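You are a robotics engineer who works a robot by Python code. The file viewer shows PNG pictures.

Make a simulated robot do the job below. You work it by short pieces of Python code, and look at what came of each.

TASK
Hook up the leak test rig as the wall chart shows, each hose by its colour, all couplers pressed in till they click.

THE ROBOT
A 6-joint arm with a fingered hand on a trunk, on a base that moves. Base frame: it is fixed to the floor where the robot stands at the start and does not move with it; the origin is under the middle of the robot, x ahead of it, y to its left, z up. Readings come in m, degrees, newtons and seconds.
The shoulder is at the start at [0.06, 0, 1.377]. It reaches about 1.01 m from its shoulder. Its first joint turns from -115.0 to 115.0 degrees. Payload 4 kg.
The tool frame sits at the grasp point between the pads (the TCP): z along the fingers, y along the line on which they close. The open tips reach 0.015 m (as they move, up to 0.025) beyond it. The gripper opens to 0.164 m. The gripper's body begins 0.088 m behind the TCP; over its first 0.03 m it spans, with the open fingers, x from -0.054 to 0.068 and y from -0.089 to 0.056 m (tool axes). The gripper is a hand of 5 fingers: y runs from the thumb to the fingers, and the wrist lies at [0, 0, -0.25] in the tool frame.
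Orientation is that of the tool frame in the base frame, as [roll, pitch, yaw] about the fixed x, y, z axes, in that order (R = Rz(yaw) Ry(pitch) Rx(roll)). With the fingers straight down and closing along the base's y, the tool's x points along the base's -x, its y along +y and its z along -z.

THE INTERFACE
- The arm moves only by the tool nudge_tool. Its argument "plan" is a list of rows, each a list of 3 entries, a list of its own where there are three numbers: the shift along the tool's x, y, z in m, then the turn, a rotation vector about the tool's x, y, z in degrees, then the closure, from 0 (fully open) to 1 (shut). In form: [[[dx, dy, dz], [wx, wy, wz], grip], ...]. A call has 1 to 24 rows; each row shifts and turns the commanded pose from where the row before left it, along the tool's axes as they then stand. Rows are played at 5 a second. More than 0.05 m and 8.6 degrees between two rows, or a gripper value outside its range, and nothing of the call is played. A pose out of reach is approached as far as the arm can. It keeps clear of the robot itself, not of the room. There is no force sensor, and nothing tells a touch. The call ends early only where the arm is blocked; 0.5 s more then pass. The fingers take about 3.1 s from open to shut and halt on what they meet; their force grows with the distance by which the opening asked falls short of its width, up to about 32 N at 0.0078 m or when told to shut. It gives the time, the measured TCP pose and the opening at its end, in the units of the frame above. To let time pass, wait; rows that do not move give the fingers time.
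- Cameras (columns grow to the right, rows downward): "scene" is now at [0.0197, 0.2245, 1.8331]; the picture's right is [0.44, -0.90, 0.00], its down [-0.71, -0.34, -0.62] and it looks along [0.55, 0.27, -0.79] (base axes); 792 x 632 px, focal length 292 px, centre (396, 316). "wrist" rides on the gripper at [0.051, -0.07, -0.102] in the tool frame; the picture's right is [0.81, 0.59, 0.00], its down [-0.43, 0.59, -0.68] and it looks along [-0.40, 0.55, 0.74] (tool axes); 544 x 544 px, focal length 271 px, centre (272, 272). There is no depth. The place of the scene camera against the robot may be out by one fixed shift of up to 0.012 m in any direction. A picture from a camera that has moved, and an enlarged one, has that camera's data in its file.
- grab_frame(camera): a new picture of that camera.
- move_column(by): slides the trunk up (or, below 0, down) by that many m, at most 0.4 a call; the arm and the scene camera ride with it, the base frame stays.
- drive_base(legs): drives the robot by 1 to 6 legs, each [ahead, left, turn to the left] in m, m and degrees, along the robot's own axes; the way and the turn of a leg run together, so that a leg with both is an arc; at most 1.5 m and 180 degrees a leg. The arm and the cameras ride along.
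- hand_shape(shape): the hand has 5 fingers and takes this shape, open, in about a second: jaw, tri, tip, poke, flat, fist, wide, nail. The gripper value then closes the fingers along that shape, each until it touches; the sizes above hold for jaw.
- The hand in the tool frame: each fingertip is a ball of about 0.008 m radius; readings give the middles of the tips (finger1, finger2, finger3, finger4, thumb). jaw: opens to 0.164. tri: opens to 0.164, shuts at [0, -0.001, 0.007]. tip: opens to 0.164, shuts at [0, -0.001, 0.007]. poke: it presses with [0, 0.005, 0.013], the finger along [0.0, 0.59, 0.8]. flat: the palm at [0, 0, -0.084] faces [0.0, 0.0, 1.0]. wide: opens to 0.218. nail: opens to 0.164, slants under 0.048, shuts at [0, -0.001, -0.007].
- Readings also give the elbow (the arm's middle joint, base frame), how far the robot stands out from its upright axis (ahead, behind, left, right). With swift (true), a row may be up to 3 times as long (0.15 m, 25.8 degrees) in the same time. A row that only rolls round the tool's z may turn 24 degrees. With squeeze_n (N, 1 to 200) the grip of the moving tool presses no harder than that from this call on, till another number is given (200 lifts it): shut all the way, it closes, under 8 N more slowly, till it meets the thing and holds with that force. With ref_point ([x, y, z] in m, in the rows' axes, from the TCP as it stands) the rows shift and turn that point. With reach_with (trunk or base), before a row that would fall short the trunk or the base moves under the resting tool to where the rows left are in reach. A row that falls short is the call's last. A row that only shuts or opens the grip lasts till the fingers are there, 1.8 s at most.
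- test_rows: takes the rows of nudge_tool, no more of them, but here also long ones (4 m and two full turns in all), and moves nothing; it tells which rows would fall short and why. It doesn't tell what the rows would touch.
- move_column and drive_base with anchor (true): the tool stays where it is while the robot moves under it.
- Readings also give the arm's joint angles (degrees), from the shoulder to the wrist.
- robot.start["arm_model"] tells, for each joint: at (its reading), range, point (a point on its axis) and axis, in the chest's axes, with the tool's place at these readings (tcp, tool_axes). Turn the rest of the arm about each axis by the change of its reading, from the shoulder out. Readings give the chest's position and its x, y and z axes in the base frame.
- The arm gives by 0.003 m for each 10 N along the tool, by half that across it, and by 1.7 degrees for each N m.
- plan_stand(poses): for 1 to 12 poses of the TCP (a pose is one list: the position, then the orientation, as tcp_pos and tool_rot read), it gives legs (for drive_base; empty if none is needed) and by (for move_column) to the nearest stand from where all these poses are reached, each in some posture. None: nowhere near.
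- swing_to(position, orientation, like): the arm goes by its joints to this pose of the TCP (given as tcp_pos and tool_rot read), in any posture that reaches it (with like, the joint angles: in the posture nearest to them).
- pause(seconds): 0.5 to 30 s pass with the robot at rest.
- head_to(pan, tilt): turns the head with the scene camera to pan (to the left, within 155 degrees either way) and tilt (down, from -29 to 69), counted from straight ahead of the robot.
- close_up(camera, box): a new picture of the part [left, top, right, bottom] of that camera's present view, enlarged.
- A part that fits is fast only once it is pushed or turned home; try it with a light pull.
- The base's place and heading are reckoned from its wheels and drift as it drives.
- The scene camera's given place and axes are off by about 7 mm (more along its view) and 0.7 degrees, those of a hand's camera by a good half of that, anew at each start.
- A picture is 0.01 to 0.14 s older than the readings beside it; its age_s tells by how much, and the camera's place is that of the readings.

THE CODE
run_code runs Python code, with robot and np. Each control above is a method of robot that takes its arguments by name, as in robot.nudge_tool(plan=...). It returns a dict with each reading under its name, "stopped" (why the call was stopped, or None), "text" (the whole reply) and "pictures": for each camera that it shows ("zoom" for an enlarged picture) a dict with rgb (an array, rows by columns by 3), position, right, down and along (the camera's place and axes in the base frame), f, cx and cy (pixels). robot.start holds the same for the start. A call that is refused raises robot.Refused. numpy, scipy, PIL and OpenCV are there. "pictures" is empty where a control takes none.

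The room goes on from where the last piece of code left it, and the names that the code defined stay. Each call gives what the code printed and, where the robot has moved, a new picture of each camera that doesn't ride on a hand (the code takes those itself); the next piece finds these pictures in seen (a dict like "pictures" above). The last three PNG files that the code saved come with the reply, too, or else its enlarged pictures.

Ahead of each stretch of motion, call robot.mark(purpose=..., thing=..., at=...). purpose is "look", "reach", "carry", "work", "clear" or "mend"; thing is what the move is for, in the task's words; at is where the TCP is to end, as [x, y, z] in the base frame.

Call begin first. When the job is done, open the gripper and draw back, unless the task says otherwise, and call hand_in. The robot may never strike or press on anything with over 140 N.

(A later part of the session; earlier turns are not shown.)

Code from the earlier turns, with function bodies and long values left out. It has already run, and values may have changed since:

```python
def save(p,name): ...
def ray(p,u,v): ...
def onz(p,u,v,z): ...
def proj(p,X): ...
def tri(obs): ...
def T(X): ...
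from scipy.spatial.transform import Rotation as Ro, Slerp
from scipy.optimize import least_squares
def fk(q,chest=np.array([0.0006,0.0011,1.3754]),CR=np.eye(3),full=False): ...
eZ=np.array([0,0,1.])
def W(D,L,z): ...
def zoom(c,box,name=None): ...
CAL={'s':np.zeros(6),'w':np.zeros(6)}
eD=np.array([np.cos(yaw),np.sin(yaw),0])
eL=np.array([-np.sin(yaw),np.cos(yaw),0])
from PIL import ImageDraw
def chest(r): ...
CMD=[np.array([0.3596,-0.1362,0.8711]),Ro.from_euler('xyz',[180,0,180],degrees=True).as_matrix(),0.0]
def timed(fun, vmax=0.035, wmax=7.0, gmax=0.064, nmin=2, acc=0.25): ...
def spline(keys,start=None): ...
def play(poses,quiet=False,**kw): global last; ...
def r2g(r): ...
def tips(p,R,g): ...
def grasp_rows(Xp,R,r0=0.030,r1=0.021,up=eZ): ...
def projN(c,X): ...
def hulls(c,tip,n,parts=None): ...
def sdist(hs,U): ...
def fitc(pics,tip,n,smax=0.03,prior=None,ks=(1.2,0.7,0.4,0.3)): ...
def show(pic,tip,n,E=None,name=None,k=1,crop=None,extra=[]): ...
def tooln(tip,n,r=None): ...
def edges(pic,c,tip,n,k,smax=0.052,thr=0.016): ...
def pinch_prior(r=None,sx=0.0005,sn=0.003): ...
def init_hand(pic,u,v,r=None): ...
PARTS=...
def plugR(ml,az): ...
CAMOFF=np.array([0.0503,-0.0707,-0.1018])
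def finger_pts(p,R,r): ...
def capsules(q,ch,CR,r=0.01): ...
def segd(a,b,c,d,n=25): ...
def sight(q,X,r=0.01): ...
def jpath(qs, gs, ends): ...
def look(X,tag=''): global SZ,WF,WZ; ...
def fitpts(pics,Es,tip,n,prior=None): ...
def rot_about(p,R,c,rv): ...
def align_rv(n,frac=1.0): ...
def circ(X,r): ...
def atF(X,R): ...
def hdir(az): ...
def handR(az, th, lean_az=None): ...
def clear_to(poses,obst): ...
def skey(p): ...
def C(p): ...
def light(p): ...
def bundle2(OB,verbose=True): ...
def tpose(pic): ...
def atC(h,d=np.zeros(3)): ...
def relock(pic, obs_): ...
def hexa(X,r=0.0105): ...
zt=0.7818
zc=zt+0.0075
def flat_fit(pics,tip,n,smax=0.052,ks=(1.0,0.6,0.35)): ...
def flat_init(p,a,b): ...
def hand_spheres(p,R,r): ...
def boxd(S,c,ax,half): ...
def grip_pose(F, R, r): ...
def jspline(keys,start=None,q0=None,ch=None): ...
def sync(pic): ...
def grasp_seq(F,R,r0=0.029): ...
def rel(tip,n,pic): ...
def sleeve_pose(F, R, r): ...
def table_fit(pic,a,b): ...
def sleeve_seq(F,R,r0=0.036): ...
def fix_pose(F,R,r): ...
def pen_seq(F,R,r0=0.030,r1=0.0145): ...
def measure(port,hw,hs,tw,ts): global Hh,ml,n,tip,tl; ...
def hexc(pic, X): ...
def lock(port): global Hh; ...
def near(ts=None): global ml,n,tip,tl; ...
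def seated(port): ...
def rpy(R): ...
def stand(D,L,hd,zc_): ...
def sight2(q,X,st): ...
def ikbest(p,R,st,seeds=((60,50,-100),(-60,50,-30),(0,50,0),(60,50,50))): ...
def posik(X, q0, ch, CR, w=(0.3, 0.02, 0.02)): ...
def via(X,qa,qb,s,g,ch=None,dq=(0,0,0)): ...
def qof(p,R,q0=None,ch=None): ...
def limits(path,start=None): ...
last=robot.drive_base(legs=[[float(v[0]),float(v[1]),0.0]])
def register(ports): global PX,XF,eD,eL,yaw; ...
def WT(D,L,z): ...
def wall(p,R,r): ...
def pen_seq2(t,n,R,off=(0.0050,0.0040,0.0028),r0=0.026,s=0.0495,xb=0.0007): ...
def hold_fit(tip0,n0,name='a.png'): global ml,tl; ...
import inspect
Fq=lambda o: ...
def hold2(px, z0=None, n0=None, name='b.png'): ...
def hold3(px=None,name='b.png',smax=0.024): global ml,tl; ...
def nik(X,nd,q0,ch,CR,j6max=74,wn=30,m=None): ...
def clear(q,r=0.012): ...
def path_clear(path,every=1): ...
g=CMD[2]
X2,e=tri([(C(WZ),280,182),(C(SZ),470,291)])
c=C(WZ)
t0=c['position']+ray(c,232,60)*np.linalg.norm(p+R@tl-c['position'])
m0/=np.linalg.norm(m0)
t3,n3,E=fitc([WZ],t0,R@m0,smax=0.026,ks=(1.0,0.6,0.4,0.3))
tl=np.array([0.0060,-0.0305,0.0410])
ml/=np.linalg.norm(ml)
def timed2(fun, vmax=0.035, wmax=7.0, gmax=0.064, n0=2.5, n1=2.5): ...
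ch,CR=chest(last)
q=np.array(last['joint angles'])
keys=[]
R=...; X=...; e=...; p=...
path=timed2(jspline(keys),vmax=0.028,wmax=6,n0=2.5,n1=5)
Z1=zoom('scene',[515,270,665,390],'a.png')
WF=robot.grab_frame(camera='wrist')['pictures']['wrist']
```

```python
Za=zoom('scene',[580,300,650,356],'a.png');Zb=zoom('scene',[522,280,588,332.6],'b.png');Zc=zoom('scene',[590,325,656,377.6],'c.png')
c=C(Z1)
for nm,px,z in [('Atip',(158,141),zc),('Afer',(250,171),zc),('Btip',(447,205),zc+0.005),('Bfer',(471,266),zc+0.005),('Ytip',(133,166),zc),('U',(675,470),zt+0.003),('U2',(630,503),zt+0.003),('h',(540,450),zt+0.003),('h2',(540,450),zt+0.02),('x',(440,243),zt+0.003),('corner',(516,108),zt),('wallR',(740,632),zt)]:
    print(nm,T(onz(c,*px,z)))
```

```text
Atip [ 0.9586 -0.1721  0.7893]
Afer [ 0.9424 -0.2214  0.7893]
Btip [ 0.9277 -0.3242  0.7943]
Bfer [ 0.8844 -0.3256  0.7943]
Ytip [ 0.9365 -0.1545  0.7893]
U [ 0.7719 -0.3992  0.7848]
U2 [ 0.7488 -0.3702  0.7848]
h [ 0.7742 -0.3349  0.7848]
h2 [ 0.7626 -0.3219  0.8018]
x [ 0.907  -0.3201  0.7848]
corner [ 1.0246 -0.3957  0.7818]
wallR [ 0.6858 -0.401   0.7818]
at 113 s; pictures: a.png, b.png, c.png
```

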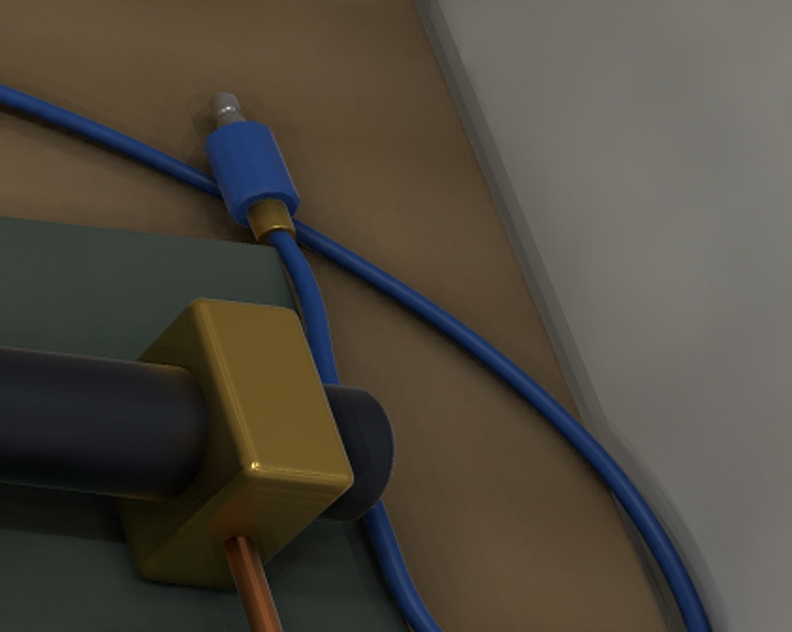

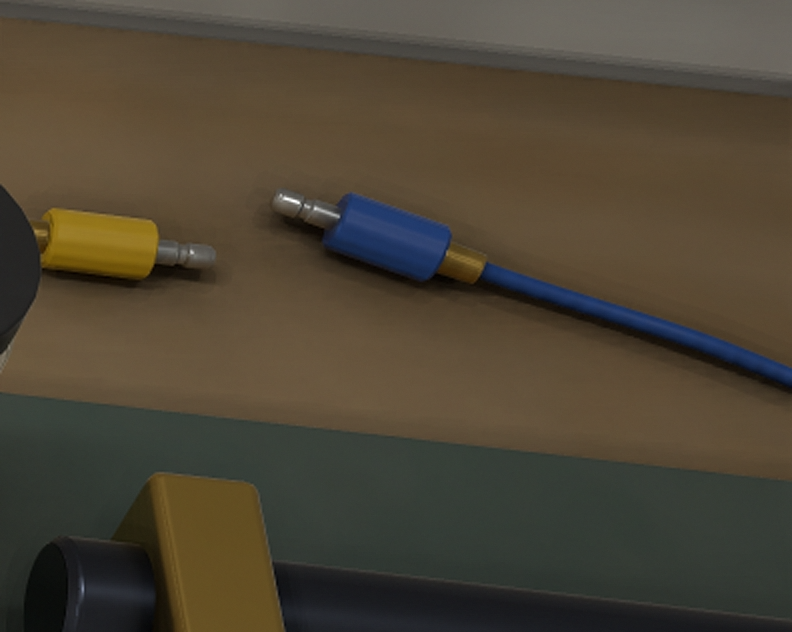

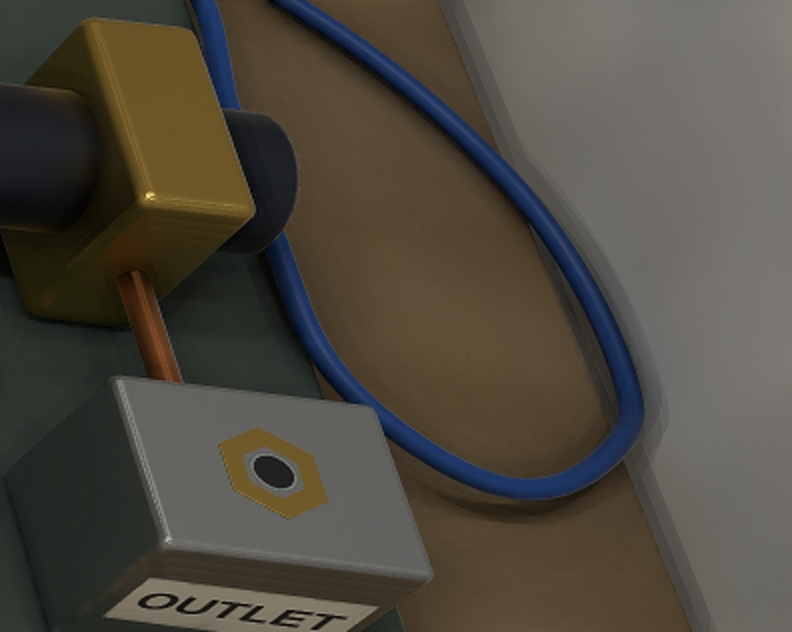

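```python
cb=C(Zb);tA=onz(cb,276,199,zc);fA=onz(cb,483,268,zc);nA=(tA-fA)/np.linalg.norm(tA-fA);print(T(tA),T(fA),np.linalg.norm(tA-fA),T(nA))
tY=onz(cb,215,256,zc);print('yellow tip',T(tY))
def crossR(n,tilt=0):
    # tool x away from the nipple, thumb to the nipple's right; tilt turns the fingers toward the thumb side
    x=-np.array([n[0],n[1],0.]);x/=np.linalg.norm(x);R=np.c_[x,np.cross(-eZ,x),-eZ]
    return R@Ro.from_euler('x',tilt,degrees=True).as_matrix()
def cross_pose(t,n,R,up,y0=0.0045,s=0.029): return t-n*s-R@np.array([0,y0,0.007])+eZ*up
ch,CR=chest(last)
for tilt in (0,4,8):
    Rc=crossR(nA,tilt);pc=cross_pose(tA,nA,Rc,0.003);qc=qof(pc,Rc,[-3,65,0,50,0,70,0])
    print(tilt,T(Rc[:,1]),T(Rc[:,2]),T(pc),np.round(qc),wall(pc,Rc,0.036),clear(qc,0.036))
Rc=crossR(nA,4);ph=cross_pose(tA,nA,Rc,0.022);qh=qof(ph,Rc,[-3,65,0,50,0,70,0]);q=np.array(last['joint angles']);go=r2g(0.036)
keys=[via(W(0.925,-0.195,1.15),q,qh,0.55,r2g(0.030)),via(W(0.94,-0.2,0.92),q,qh,0.95,go),(ph,Rc,go,qh)]
print([np.round(k[3]) for k in keys])
path=timed(jspline(keys),vmax=0.042,wmax=7.5);limits(path);path_clear(path)
```

```text
[ 0.9596 -0.1728  0.7893] [ 0.9431 -0.2215  0.7893] 0.051397356718234886 [0.322  0.9467 0.    ]
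yellow tip [ 0.9374 -0.1542  0.7893]
out of reach 12.101515183716844 [  -3.   61.    0.   51.   -2.   67. -172.]
0 [-0.9467  0.322   0.    ] [ 0.  0. -1.] [ 0.9546 -0.2017  0.7993] [  -3.   61.    0.   51.   -2.   67. -172.] (np.float64(6.1), np.float64(2.0)) {'bottle': 354, 'gauge': 248, 'jar': 105, 'cyl': 54, 'back': 8, 'right': 115}
out of reach 10.350123732609882 [  -3.   57.    0.   58.   -2.   60. -172.]
4 [-0.9444  0.3212 -0.0698] [ 0.066  -0.0225 -0.9976] [ 0.9541 -0.2016  0.7996] [  -3.   57.    0.   58.   -2.   60. -172.] (np.float64(10.6), np.float64(0.3)) {'bottle': 360, 'gauge': 247, 'jar': 103, 'cyl': 51, 'back': 11, 'right': 118}
out of reach 8.445534841222509 [  -3.   54.    0.   65.   -3.   53. -172.]
8 [-0.9375  0.3189 -0.1392] [ 0.1318 -0.0448 -0.9903] [ 0.9536 -0.2014  0.7999] [  -3.   54.    0.   65.   -3.   53. -172.] (np.float64(14.1), np.float64(-1.4)) {'bottle': 364, 'gauge': 246, 'jar': 101, 'cyl': 47, 'back': 15, 'right': 120}
out of reach 10.575202711013207 [  -3.   56.    0.   58.   -2.   62. -172.]
[array([ -17.,   22.,    0.,   79.,  -54.,   62., -127.]), array([  -4.,   43.,    0.,   66.,   -8.,   62., -167.]), array([  -3.,   56.,    0.,   58.,   -2.,   62., -172.])]
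key out of reach [ 0.9541 -0.2016  0.8186] [  -3.   56.    0.   58.   -2.   62. -172.] 10.575202710950046
rows 20 0.041 7.37
least clearance mm {'bottle': 345, 'gauge': 240, 'jar': 96, 'cyl': 56, 'back': 11, 'right': 118}
at 113 s; pictures: none, as the robot has not moved
```

```python
def crossR(n,tilt=0):
    # tool x toward the nipple, thumb to the nipple's left; tilt turns the fingers away from the thumb side
    x=np.array([n[0],n[1],0.]);x/=np.linalg.norm(x);R=np.c_[x,np.cross(-eZ,x),-eZ]
    return R@Ro.from_euler('x',-tilt,degrees=True).as_matrix()
def cross_pose(t,n,R,up,y0=0.004,s=0.029): return t-n*s-R@np.array([0,y0,0.007])+eZ*up
Rc=crossR(nA,0);ph=cross_pose(tA,nA,Rc,0.020);qh=qof(ph,Rc,[-3,65,0,50,0,70,0]);q=np.array(last['joint angles']);go=r2g(0.031)
pc=cross_pose(tA,nA,Rc,0.002);qc=qof(pc,Rc,qh);print(T(Rc[:,1]),np.round(qh),np.round(qc),wall(pc,Rc,0.031),clear(qc,0.031))
keys=[via(W(0.925,-0.195,1.15),q,qh,0.55,r2g(0.026)),via(W(0.935,-0.198,0.91),q,qh,0.93,go),(ph,Rc,go,qh)]
print([np.round(k[3]) for k in keys])
path=timed(jspline(keys),vmax=0.042,wmax=7.5);ok=limits(path);path_clear(path)
robot.mark(purpose='mend',thing='fallen blue hose: pick it up again by a coupler',at=[float(x) for x in ph])
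if ok:
    play(path)
    WF=robot.grab_frame(camera='wrist')['pictures']['wrist'];u,v=proj(C(WF),tA-nA*0.026);WZ=zoom('wrist',[u-70,v-70,u+70,v+70],'a.png');save(WF,'c.png')
```

```text
[ 0.9467 -0.322   0.    ] [-2. 58.  0. 54.  0. 68.  4.] [-2. 60.  0. 54.  0. 66.  4.] (np.float64(17.4), np.float64(1.0)) {'bottle': 354, 'gauge': 211, 'jar': 64, 'cyl': 49, 'back': 18, 'right': 146}
[array([-17.,  24.,   0.,  76., -52.,  65., -31.]), array([-5., 46.,  0., 62., -8., 67., -1.]), array([-2., 58.,  0., 54.,  0., 68.,  4.])]
rows 27 0.038 7.26
least clearance mm {'bottle': 345, 'gauge': 210, 'jar': 65, 'cyl': 53, 'back': 18, 'right': 146}
t 119.8 tcp [ 0.9459 -0.1974  0.815 ] err mm [-0.6  1.6 -1.3] deg [0.1  0.4  0.19] gap 0.0465 q [-2.0, 57.8, 0.0, 55.0, 0.4, 67.2, 4.2] chest [0.1967, 0.0564, 1.0318]
 tips r [30.8 30.5 30.  31.2 31.1] z [5.6 6.2 6.2 7.2 5.6] az [ -18.   53.  128. -162.  -91.]
at 120 s; pictures: scene, a.png, c.png
```

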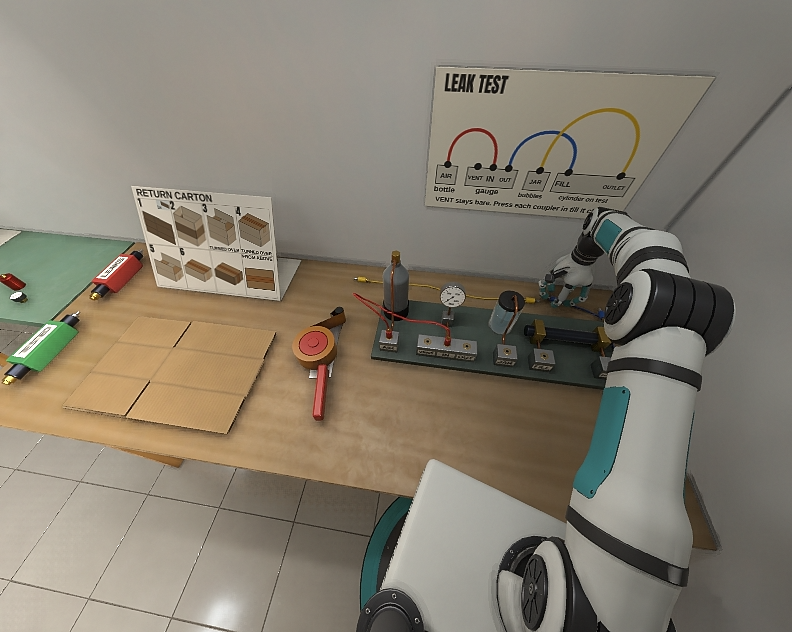

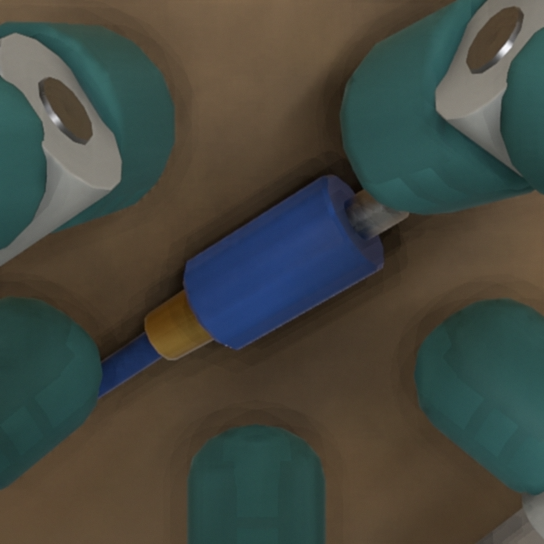

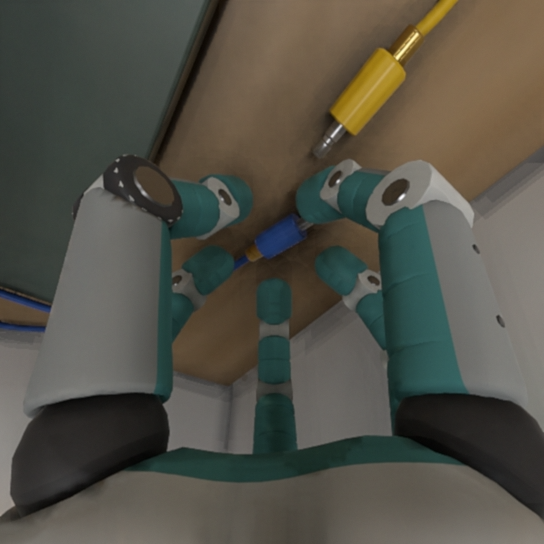

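```python
sync(WZ);c=C(WZ)
a=onz(c,356,218,zc);b=onz(c,168,334,zc);n=(a-b)/np.linalg.norm(a-b);print(T(a),T(b),np.linalg.norm(a-b),T(n))
t=(a+b)/2+n*0.034
t,n,E=fitc([WZ],t,n,smax=0.052,prior=lambda t,m:np.array([m[2]/0.002,(t[2]-zc)/0.001]),ks=(1.0,0.6,0.4,0.3));print(T(t),T(n),len(E[0]))
show(WZ,t,n,E[0],'a.png',2);rel(t,n,WZ)
```

```text
sync shift mm [-0.2  3.9 -1.9] cam-vs-reading [ 0.5  2.3 -0.6] [ 0.31  0.11 -0.22]
[ 0.9555 -0.1833  0.7893] [ 0.945  -0.2157  0.7893] 0.03405278785108538 [0.3062 0.952  0.    ]
[ 0.9596 -0.1667  0.7923] [3.229e-01 9.464e-01 9.000e-04] 191
tip in tool [31.1  3.4 22.2] theta 32.9 side 89.7
  finger 1 behind tip 1.8 lateral 6.9 toward palm 19.9 dist 21.1
  finger 2 behind tip 12.7 lateral 24.8 toward palm -8.9 dist 26.3
  finger 3 behind tip 49.5 lateral 24.3 toward palm -8.5 dist 25.7
  finger 4 behind tip 60.8 lateral 5.4 toward palm 18.9 dist 19.6
  finger 5 behind tip 31.7 lateral -4.9 toward palm 38.0 dist 38.3
at 120 s; pictures: a.png
```

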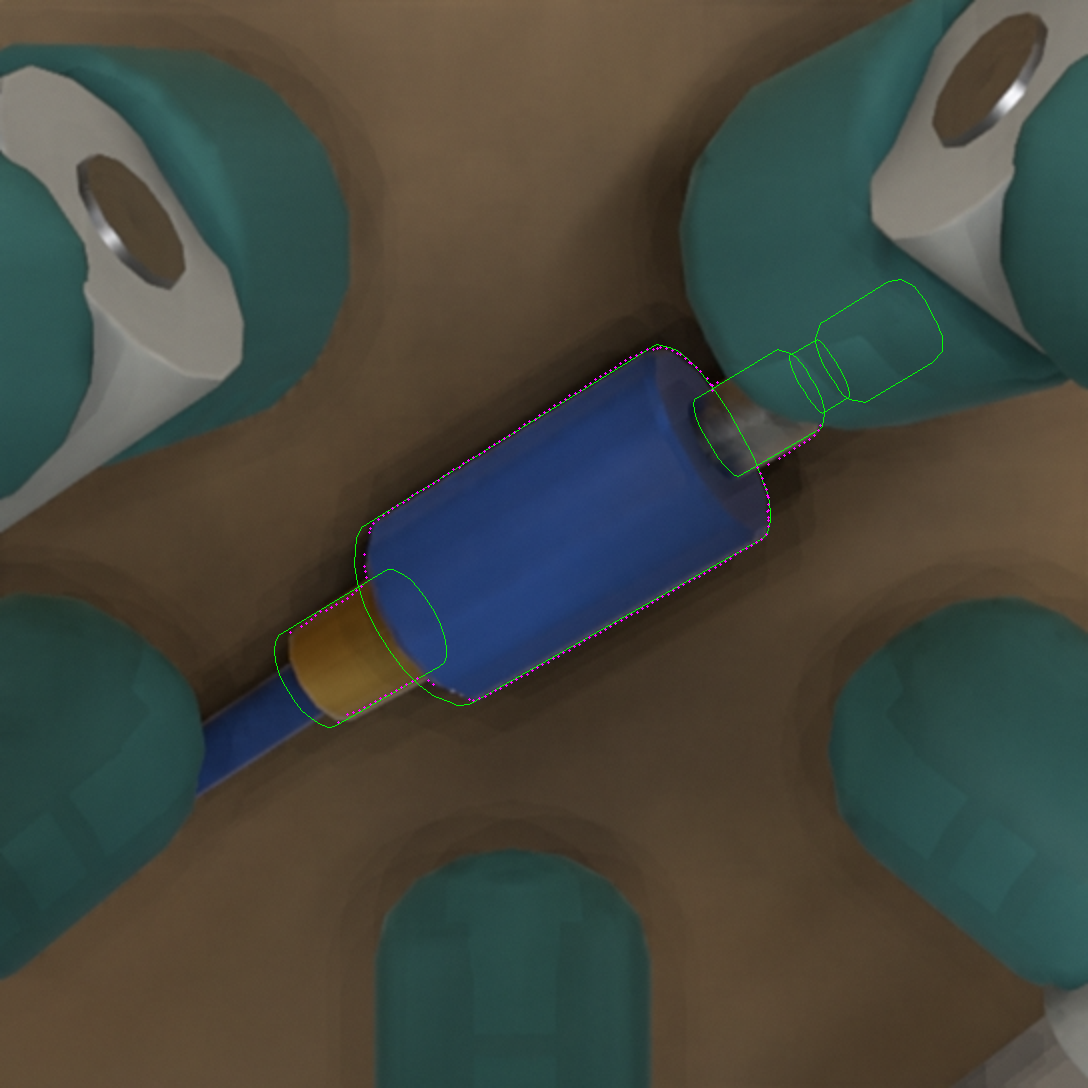

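```python
nA=n.copy();nA[2]=0;nA/=np.linalg.norm(nA);tA=W(0.9517,-0.1948,zc)+nA*0.029
Rc=crossR(nA,0);pc=cross_pose(tA,nA,Rc,0.0012);print(T(pc-CMD[0])*1000)
path=timed(spline([(pc,Rc,go)]),vmax=0.008)+[(pc,Rc,r2g(0.009))]
robot.mark(purpose='mend',thing='fallen blue hose: grip a coupler across its sleeve',at=[float(x) for x in pc])
play(path,squeeze_n=25);print(last['fingertips'])
WF=robot.grab_frame(camera='wrist')['pictures']['wrist'];u,v=proj(C(WF),tA-nA*0.029);WZ=zoom('wrist',[u-70,v-70,u+70,v+70],'a.png')
```

```text
[  1.6   1.6 -16.9]
t 123.5 tcp [ 0.9468 -0.1965  0.8004] err mm [-1.1 -3.   2.9] deg [0.1  0.2  0.13] gap 0.0128 q [-2.1, 58.9, 0.0, 54.9, 0.3, 66.2, 4.3] chest [0.1964, 0.0567, 1.0318]
 tips r [16.2 16.4 19.7 16.9  6.3] z [6.3 5.6 6.8 5.5 4.3] az [ -22.   59.  125. -157.  -87.]
[[0.015, -0.006, 0.0063], [0.0084, 0.0141, 0.0056], [-0.0113, 0.0161, 0.0068], [-0.0155, -0.0067, 0.0055], [0.0003, -0.0063, 0.0043]]
at 124 s; pictures: scene, a.png
```

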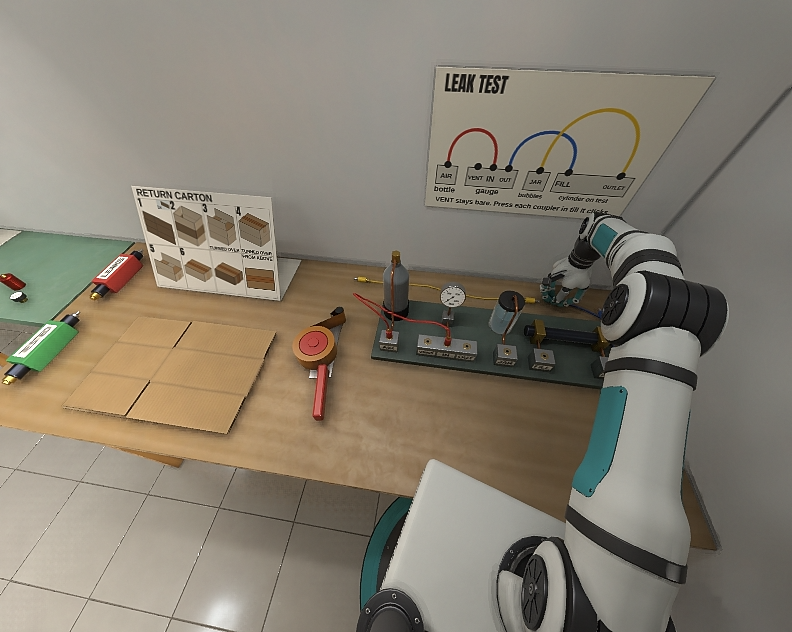

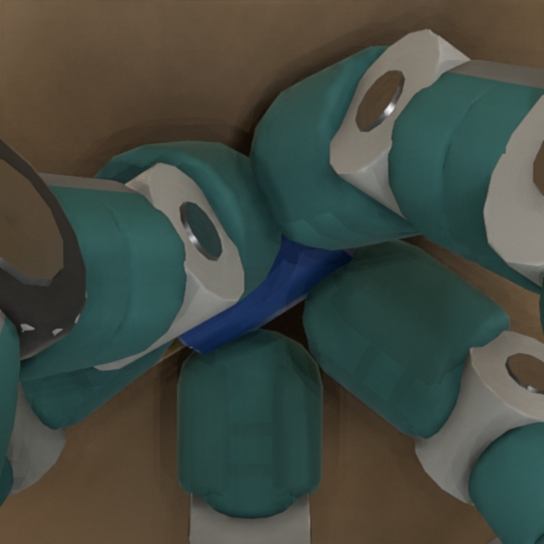

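```python
p,R=tpose(WZ);print(T(p),T(np.array(last['tcp_pos'])),T(CMD[0]))
c=C(WZ)
cs=[]
for dz,dy in [(0.007+0.0,0.004),(0.007+0.004,0.004),(0.007+0.008,0.004)]:
    cs.append(p+R@np.array([0.029,dy,dz]))
im=show(WZ,cs[0],R[:,0],None,None,2,extra=[[X for X in circ(p+R@np.array(f),0.008)] for f in last['fingertips']])
dr=ImageDraw.Draw(im)
for t_,col in zip(cs[1:],[(255,0,0),(255,0,255)]):
    V=hulls(c,t_,R[:,0])
    for v,_ in V: v=v*2;dr.line([tuple(x) for x in np.vstack([v,v[:1]])],fill=col)
im.save('a.png')
S=robot.grab_frame(camera='scene')['pictures']['scene'];u,v=proj(C(S),p);SZ=zoom('scene',[u-33,v-26.3,u+33,v+26.3],'b.png')
```

```text
[ 0.9473 -0.1955  0.8012] [ 0.9468 -0.1965  0.8004] [ 0.9479 -0.1935  0.7975]
at 124 s; pictures: a.png, b.png
```

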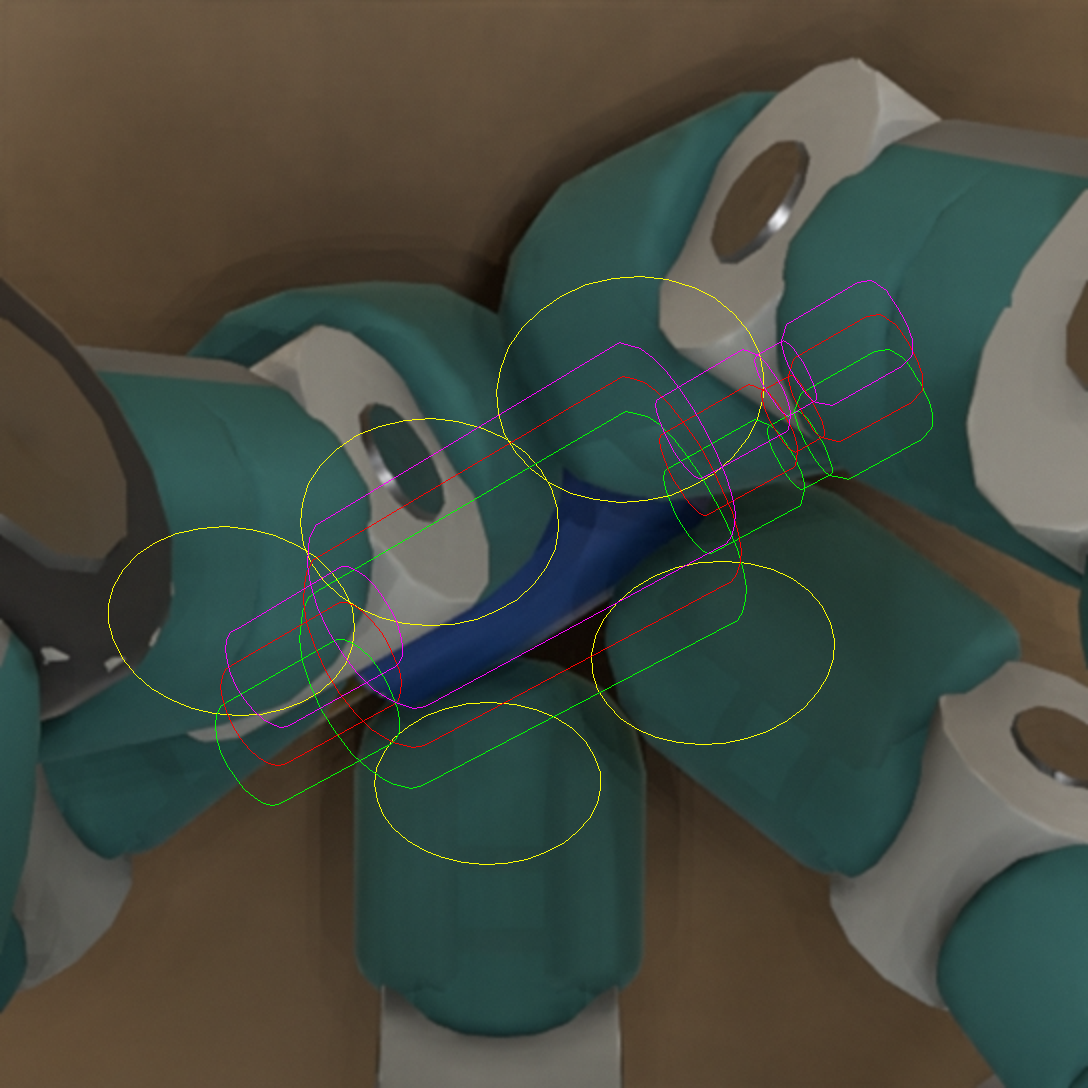

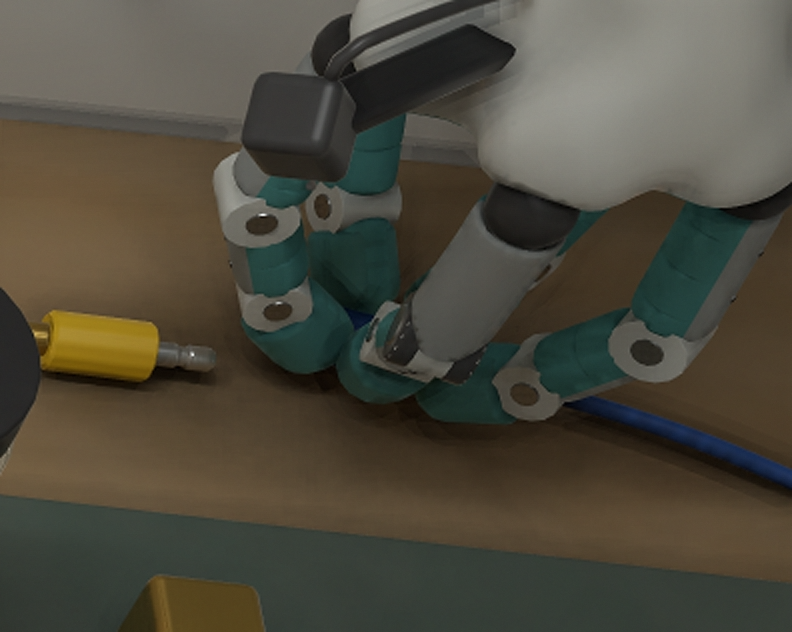

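```python
path=timed(spline([(CMD[0]+W(-0.002,0,0.045),CMD[1],CMD[2])]),vmax=0.012)
robot.mark(purpose='carry',thing='blue hose over the rig to the front of the table',at=[float(x) for x in path[-1][0]])
play(path);print(last['fingertips'])
look(CMD[0]+CMD[1]@np.array([0,0.003,0.012]))
```

```text
t 125.4 tcp [ 0.9439 -0.1954  0.8445] err mm [-2.1 -1.9  2. ] deg [0.1  0.2  0.13] gap 0.0 q [-2.2, 55.2, 0.0, 55.2, 0.3, 69.6, 4.3] chest [0.1966, 0.0566, 1.0318]
 tips r [13.  10.6 11.7 12.2  4. ] z [10.9  9.7  8.3  8.9  6.9] az [ -20.   52.  128. -161.  -91.]
[[0.0122, -0.0045, 0.0109], [0.0065, 0.0084, 0.0097], [-0.0072, 0.0092, 0.0083], [-0.0116, -0.0039, 0.0089], [-0.0001, -0.004, 0.0069]]
at 125 s; pictures: scene, a.png, b.png, c.png
```

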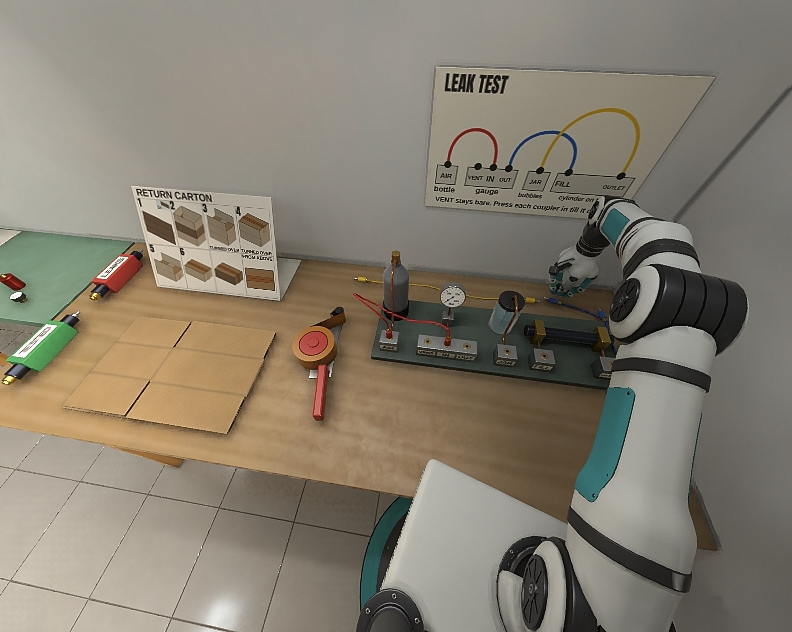

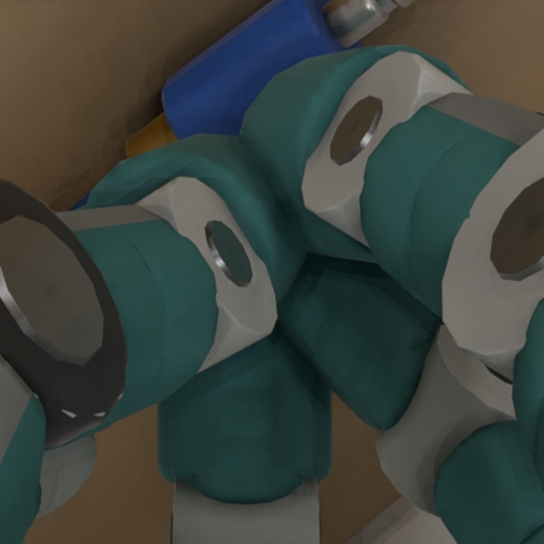

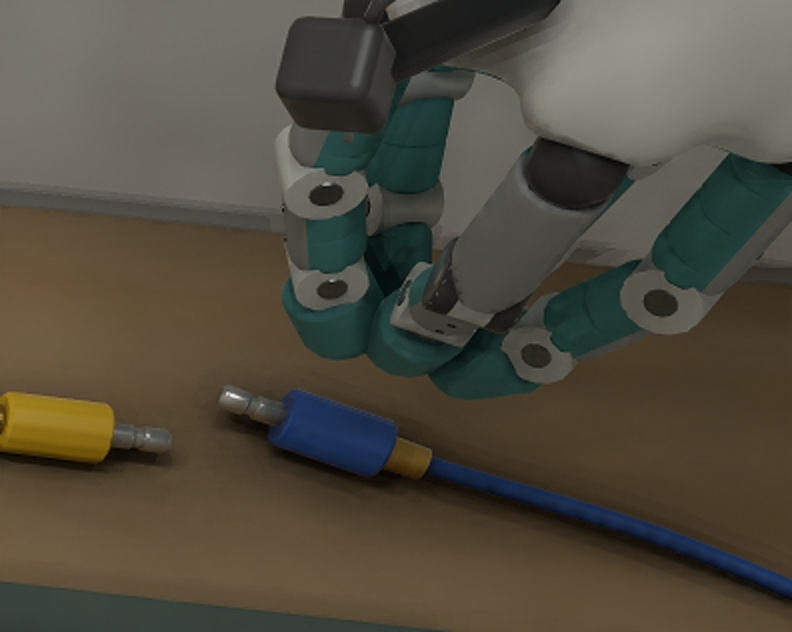

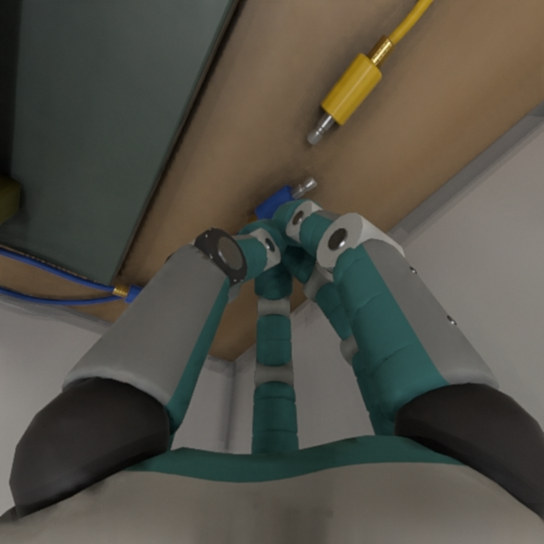

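```python
c=C(SZ);t2=onz(c,222,398,zc);f2_=onz(c,428,466,zc);print('scene',T(t2),T(f2_),np.linalg.norm(t2-f2_))
zs=[np.array(last['tcp_pos'])-CMD[0],tpose(WZ)[0]-CMD[0]];print([T(z)*1000 for z in zs])
CMD[0]=CMD[0]+(zs[0]+zs[1])/2
nA=(t2-f2_)/np.linalg.norm(t2-f2_)
Wz=zoom('wrist',[240,150,340,250],'a.png');c=C(Wz)
off=CMD[0]-tpose(Wz)[0]
t,n,E=fitc([Wz],t2-off,nA,smax=0.04,prior=lambda t,m:np.array([m[2]/0.002,(t[2]+off[2]-zc)/0.0002]),ks=(2.0,1.0,0.6,0.4));print('wrist',T(t+off),T(n),len(E[0]));show(Wz,t,n,E[0],'a.png',2)
```

```text
scene [ 0.9539 -0.1695  0.7893] [ 0.9378 -0.2178  0.7893] 0.05092246775994133
[array([-2.1, -1.9,  2. ]), array([-1.3, -0.5,  0.9])]
wrist [ 0.9535 -0.1665  0.7931] [ 2.916e-01  9.565e-01 -3.000e-04] 151
at 125 s; pictures: a.png
```

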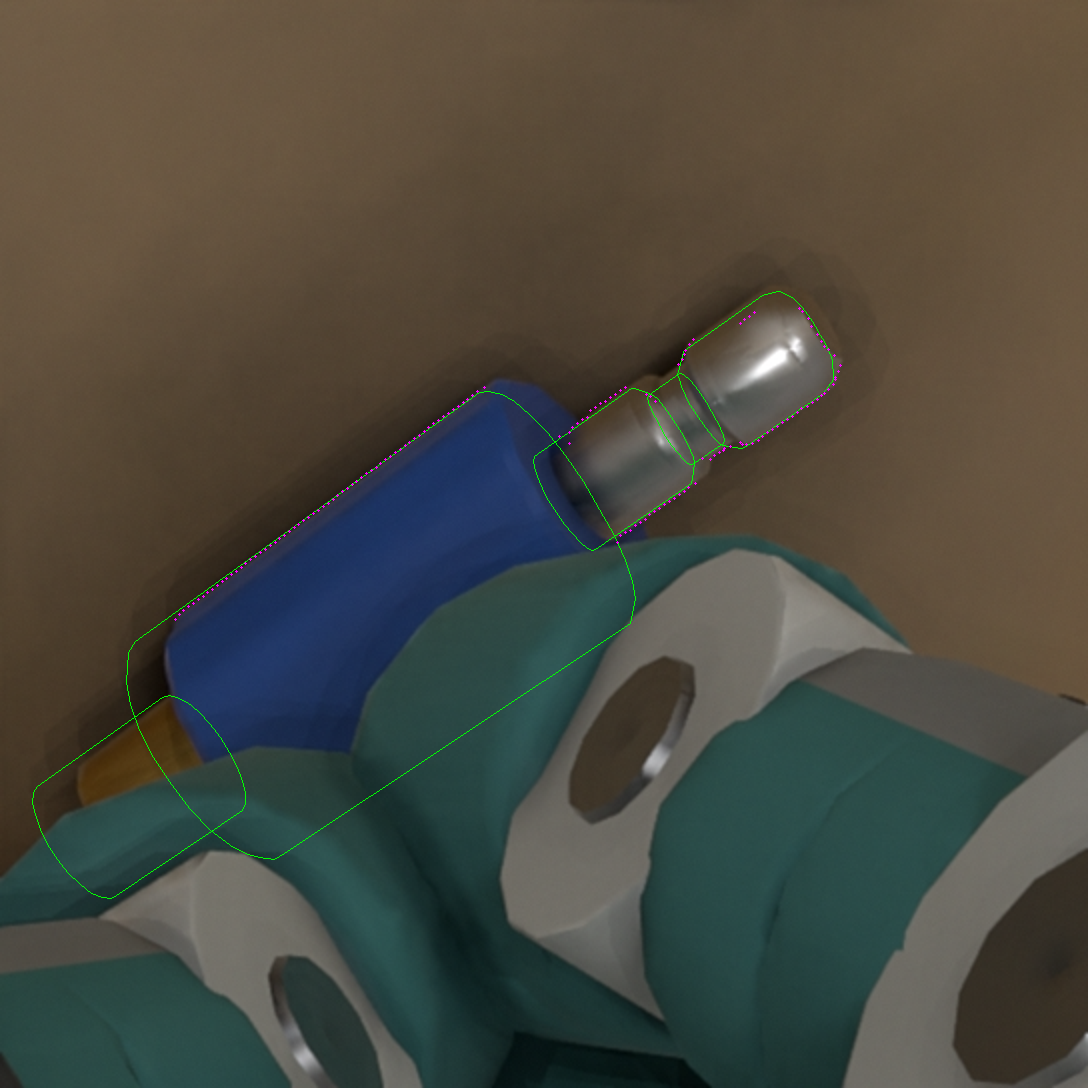

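```python
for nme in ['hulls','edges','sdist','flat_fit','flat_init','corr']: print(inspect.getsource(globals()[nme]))
print({k:np.round(v*1000,2) for k,v in CAL.items()},CAMOFF)
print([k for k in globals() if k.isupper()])
Sz=zoom('scene',[540,288,572,313.5],'b.png');save(Wz,'c.png')
show(Sz,t2,nA,None,'b.png',1)
```

```text
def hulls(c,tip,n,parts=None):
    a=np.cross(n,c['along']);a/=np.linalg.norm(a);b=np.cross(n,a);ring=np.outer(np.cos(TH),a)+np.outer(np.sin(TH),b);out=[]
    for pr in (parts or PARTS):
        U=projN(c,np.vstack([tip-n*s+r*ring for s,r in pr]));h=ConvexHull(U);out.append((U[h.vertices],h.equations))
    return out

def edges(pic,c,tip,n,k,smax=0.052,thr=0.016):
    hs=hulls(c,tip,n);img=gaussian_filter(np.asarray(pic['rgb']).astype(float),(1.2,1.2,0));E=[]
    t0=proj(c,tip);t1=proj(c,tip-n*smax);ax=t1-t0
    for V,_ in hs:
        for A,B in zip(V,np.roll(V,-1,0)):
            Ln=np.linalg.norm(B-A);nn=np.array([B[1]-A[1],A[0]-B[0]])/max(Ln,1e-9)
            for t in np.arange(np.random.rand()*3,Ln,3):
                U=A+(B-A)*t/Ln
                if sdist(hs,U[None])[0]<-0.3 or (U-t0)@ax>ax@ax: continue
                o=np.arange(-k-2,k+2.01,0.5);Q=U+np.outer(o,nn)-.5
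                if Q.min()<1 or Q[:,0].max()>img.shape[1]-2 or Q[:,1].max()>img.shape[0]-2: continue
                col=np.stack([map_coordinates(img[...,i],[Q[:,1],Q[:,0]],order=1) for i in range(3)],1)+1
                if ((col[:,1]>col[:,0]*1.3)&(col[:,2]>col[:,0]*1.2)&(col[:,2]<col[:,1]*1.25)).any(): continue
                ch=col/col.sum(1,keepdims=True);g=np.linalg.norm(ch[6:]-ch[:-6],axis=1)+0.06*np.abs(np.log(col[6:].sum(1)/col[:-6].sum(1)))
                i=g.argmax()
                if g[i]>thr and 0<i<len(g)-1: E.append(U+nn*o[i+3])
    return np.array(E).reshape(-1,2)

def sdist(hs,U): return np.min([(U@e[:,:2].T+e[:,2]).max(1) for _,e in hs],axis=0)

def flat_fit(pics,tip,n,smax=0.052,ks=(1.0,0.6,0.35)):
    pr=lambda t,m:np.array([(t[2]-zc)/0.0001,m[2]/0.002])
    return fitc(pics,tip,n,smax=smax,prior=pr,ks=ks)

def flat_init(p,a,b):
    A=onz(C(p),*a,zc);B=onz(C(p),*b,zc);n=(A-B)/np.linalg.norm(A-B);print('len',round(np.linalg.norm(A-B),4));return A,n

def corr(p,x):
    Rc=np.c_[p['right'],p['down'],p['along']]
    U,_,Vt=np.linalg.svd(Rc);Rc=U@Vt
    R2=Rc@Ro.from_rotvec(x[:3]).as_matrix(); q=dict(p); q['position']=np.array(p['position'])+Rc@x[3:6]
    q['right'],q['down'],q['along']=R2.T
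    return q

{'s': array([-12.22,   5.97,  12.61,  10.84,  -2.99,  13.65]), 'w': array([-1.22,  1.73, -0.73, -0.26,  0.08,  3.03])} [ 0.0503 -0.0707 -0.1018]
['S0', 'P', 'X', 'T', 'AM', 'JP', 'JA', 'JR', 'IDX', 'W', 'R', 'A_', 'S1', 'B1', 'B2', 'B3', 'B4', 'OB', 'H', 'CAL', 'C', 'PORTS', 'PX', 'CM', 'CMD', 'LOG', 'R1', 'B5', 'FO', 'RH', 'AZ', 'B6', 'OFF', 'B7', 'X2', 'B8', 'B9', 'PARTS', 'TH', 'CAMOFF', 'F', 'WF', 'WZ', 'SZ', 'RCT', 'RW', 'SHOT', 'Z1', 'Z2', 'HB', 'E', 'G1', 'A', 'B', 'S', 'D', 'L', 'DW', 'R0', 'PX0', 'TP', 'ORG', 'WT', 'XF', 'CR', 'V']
at 125 s; pictures: c.png, b.png
```

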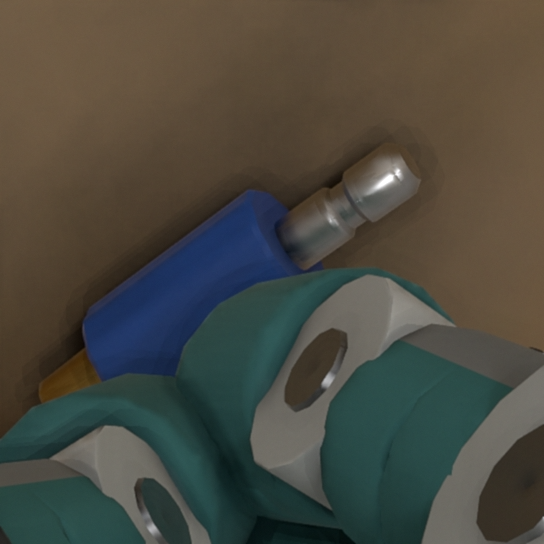

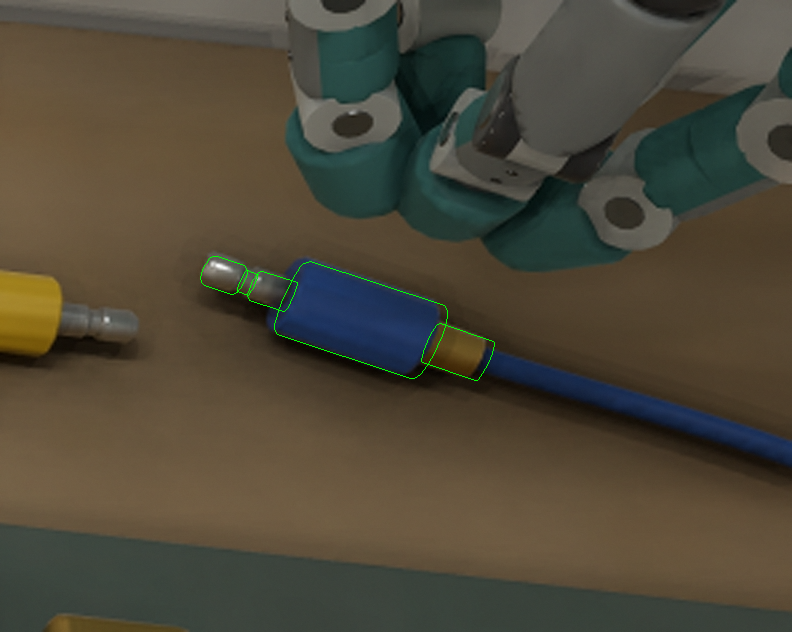

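```python
print(PARTS)
PARTS_OLD=[list(p) for p in PARTS]
def mkparts(x):
    ln,ls,lf,rn,rs,rf=x/1000;k=ln/0.016
    P=[[(s*k,r*rn/0.003) for s,r in pr] for pr in PARTS_OLD[:-2]]
    P.append([(ln,rs-0.0007),(ln+0.0008,rs),(ls-0.0008,rs),(ls,rs-0.0007)]);P.append([(ls,rf),(lf,rf)]);return P
x=np.array([15.3,41,50.7,3.15,7.9,4.3]);t_=t2.copy();n_=nA.copy();c=C(Sz)
for k in (5,4,3):
    PARTS=mkparts(x);E=edges(Sz,c,t_,n_,k,0.056)
    def un(y):
        m=Ro.from_euler('z',y[8]/40).as_matrix()@n_;return t_+np.array([y[6],y[7],0])/1000,m
    r=least_squares(lambda y:sdist(hulls(c,*un(y),mkparts(y[:6])),E),np.r_[x,0,0,0],loss='soft_l1',f_scale=0.7);x=r.x[:6];t_,n_=un(r.x)
print(np.round(x,2),T(t_),T(n_),len(E));PARTS=mkparts(x);u,v=proj(c,t_-n_*0.026).astype(int);show(Sz,t_,n_,E,'b.png',3,(u-170,v-100,u+170,v+100))
```

```text
[[(0, 0.002), (0.0004, 0.0027), (0.0012, 0.003), (0.0062, 0.003), (0.007, 0.0023)], [(0.007, 0.0022), (0.009, 0.0022)], [(0.009, 0.0023), (0.0096, 0.003), (0.016, 0.003)], [(0.016, 0.0069), (0.0166, 0.0075), (0.0414, 0.0075), (0.042, 0.0069)], [(0.042, 0.004), (0.0518, 0.004)]]
[14.5  40.62 50.72  3.26  7.87  3.87] [ 0.9548 -0.1695  0.7893] [0.3368 0.9416 0.    ] 234
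at 125 s; pictures: b.png
```

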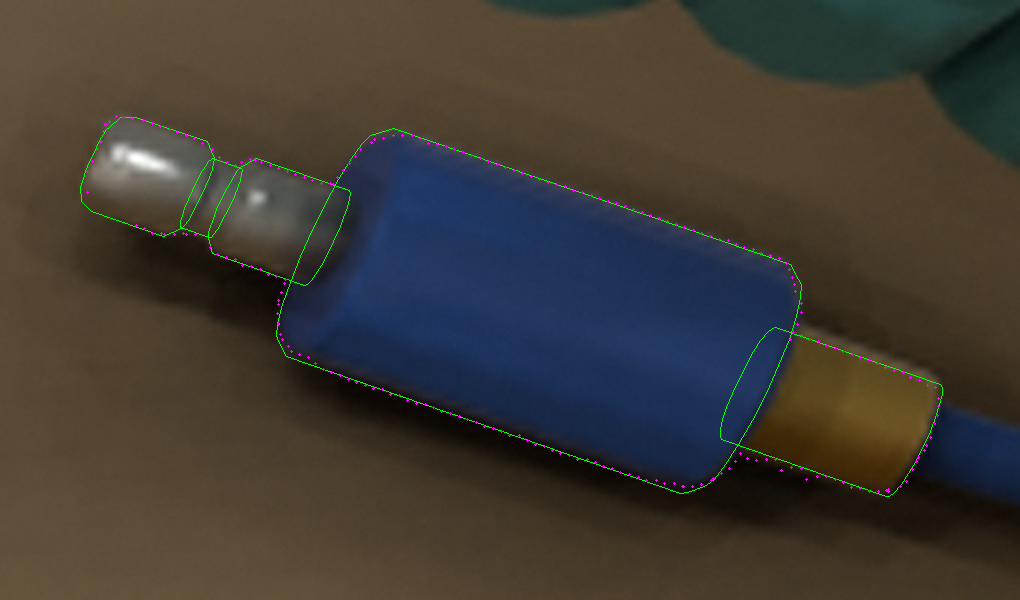

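```python
xB=x.copy();tA2,nA2=t_.copy(),n_.copy()
def dimfit(pic,t_,n_,x,name):
    global PARTS
    c=C(pic)
    for k in (6,4,3):
        PARTS=mkparts(x);E=edges(pic,c,t_,n_,k,0.056)
        def un(y):
            m=Ro.from_euler('z',y[8]/40).as_matrix()@n_;return t_+np.array([y[6],y[7],0])/1000,m
        r=least_squares(lambda y:np.r_[sdist(hulls(c,*un(y),mkparts(y[:6])),E),(y[:6]-x)*0.05],np.r_[x,0,0,0],loss='soft_l1',f_scale=0.7);x=r.x[:6];t_,n_=un(r.x)
    print(np.round(x,2),T(t_),T(n_),len(E));PARTS=mkparts(x);u,v=proj(c,t_-n_*0.026).astype(int);show(pic,t_,n_,E,name,3,(u-170,v-100,u+170,v+100));return x,t_,n_
S=robot.grab_frame(camera='scene')['pictures']['scene'];u,v=proj(C(S),W(0.95,0.41,zc));Sy=zoom('scene',[u-16,v-12.75,u+16,v+12.75],'c.png')
x0=np.array([14.8,40.8,50.8,3.25,7.9,4.3]);PARTS=mkparts(x0)
pr=lambda t,m:np.array([m[2]/0.001]*3)
t,n,E=fitc([Wz],tA2-off,nA2,smax=0.055,prior=pr,ks=(2.0,1.0,0.6,0.4));print('wrist',T(t+off),T(n),len(E[0]));show(Wz,t,n,E[0],'a.png',2)
```

```text
wrist [ 0.9551 -0.1677  0.7883] [2.727e-01 9.621e-01 1.000e-04] 223
at 125 s; pictures: c.png, a.png
```

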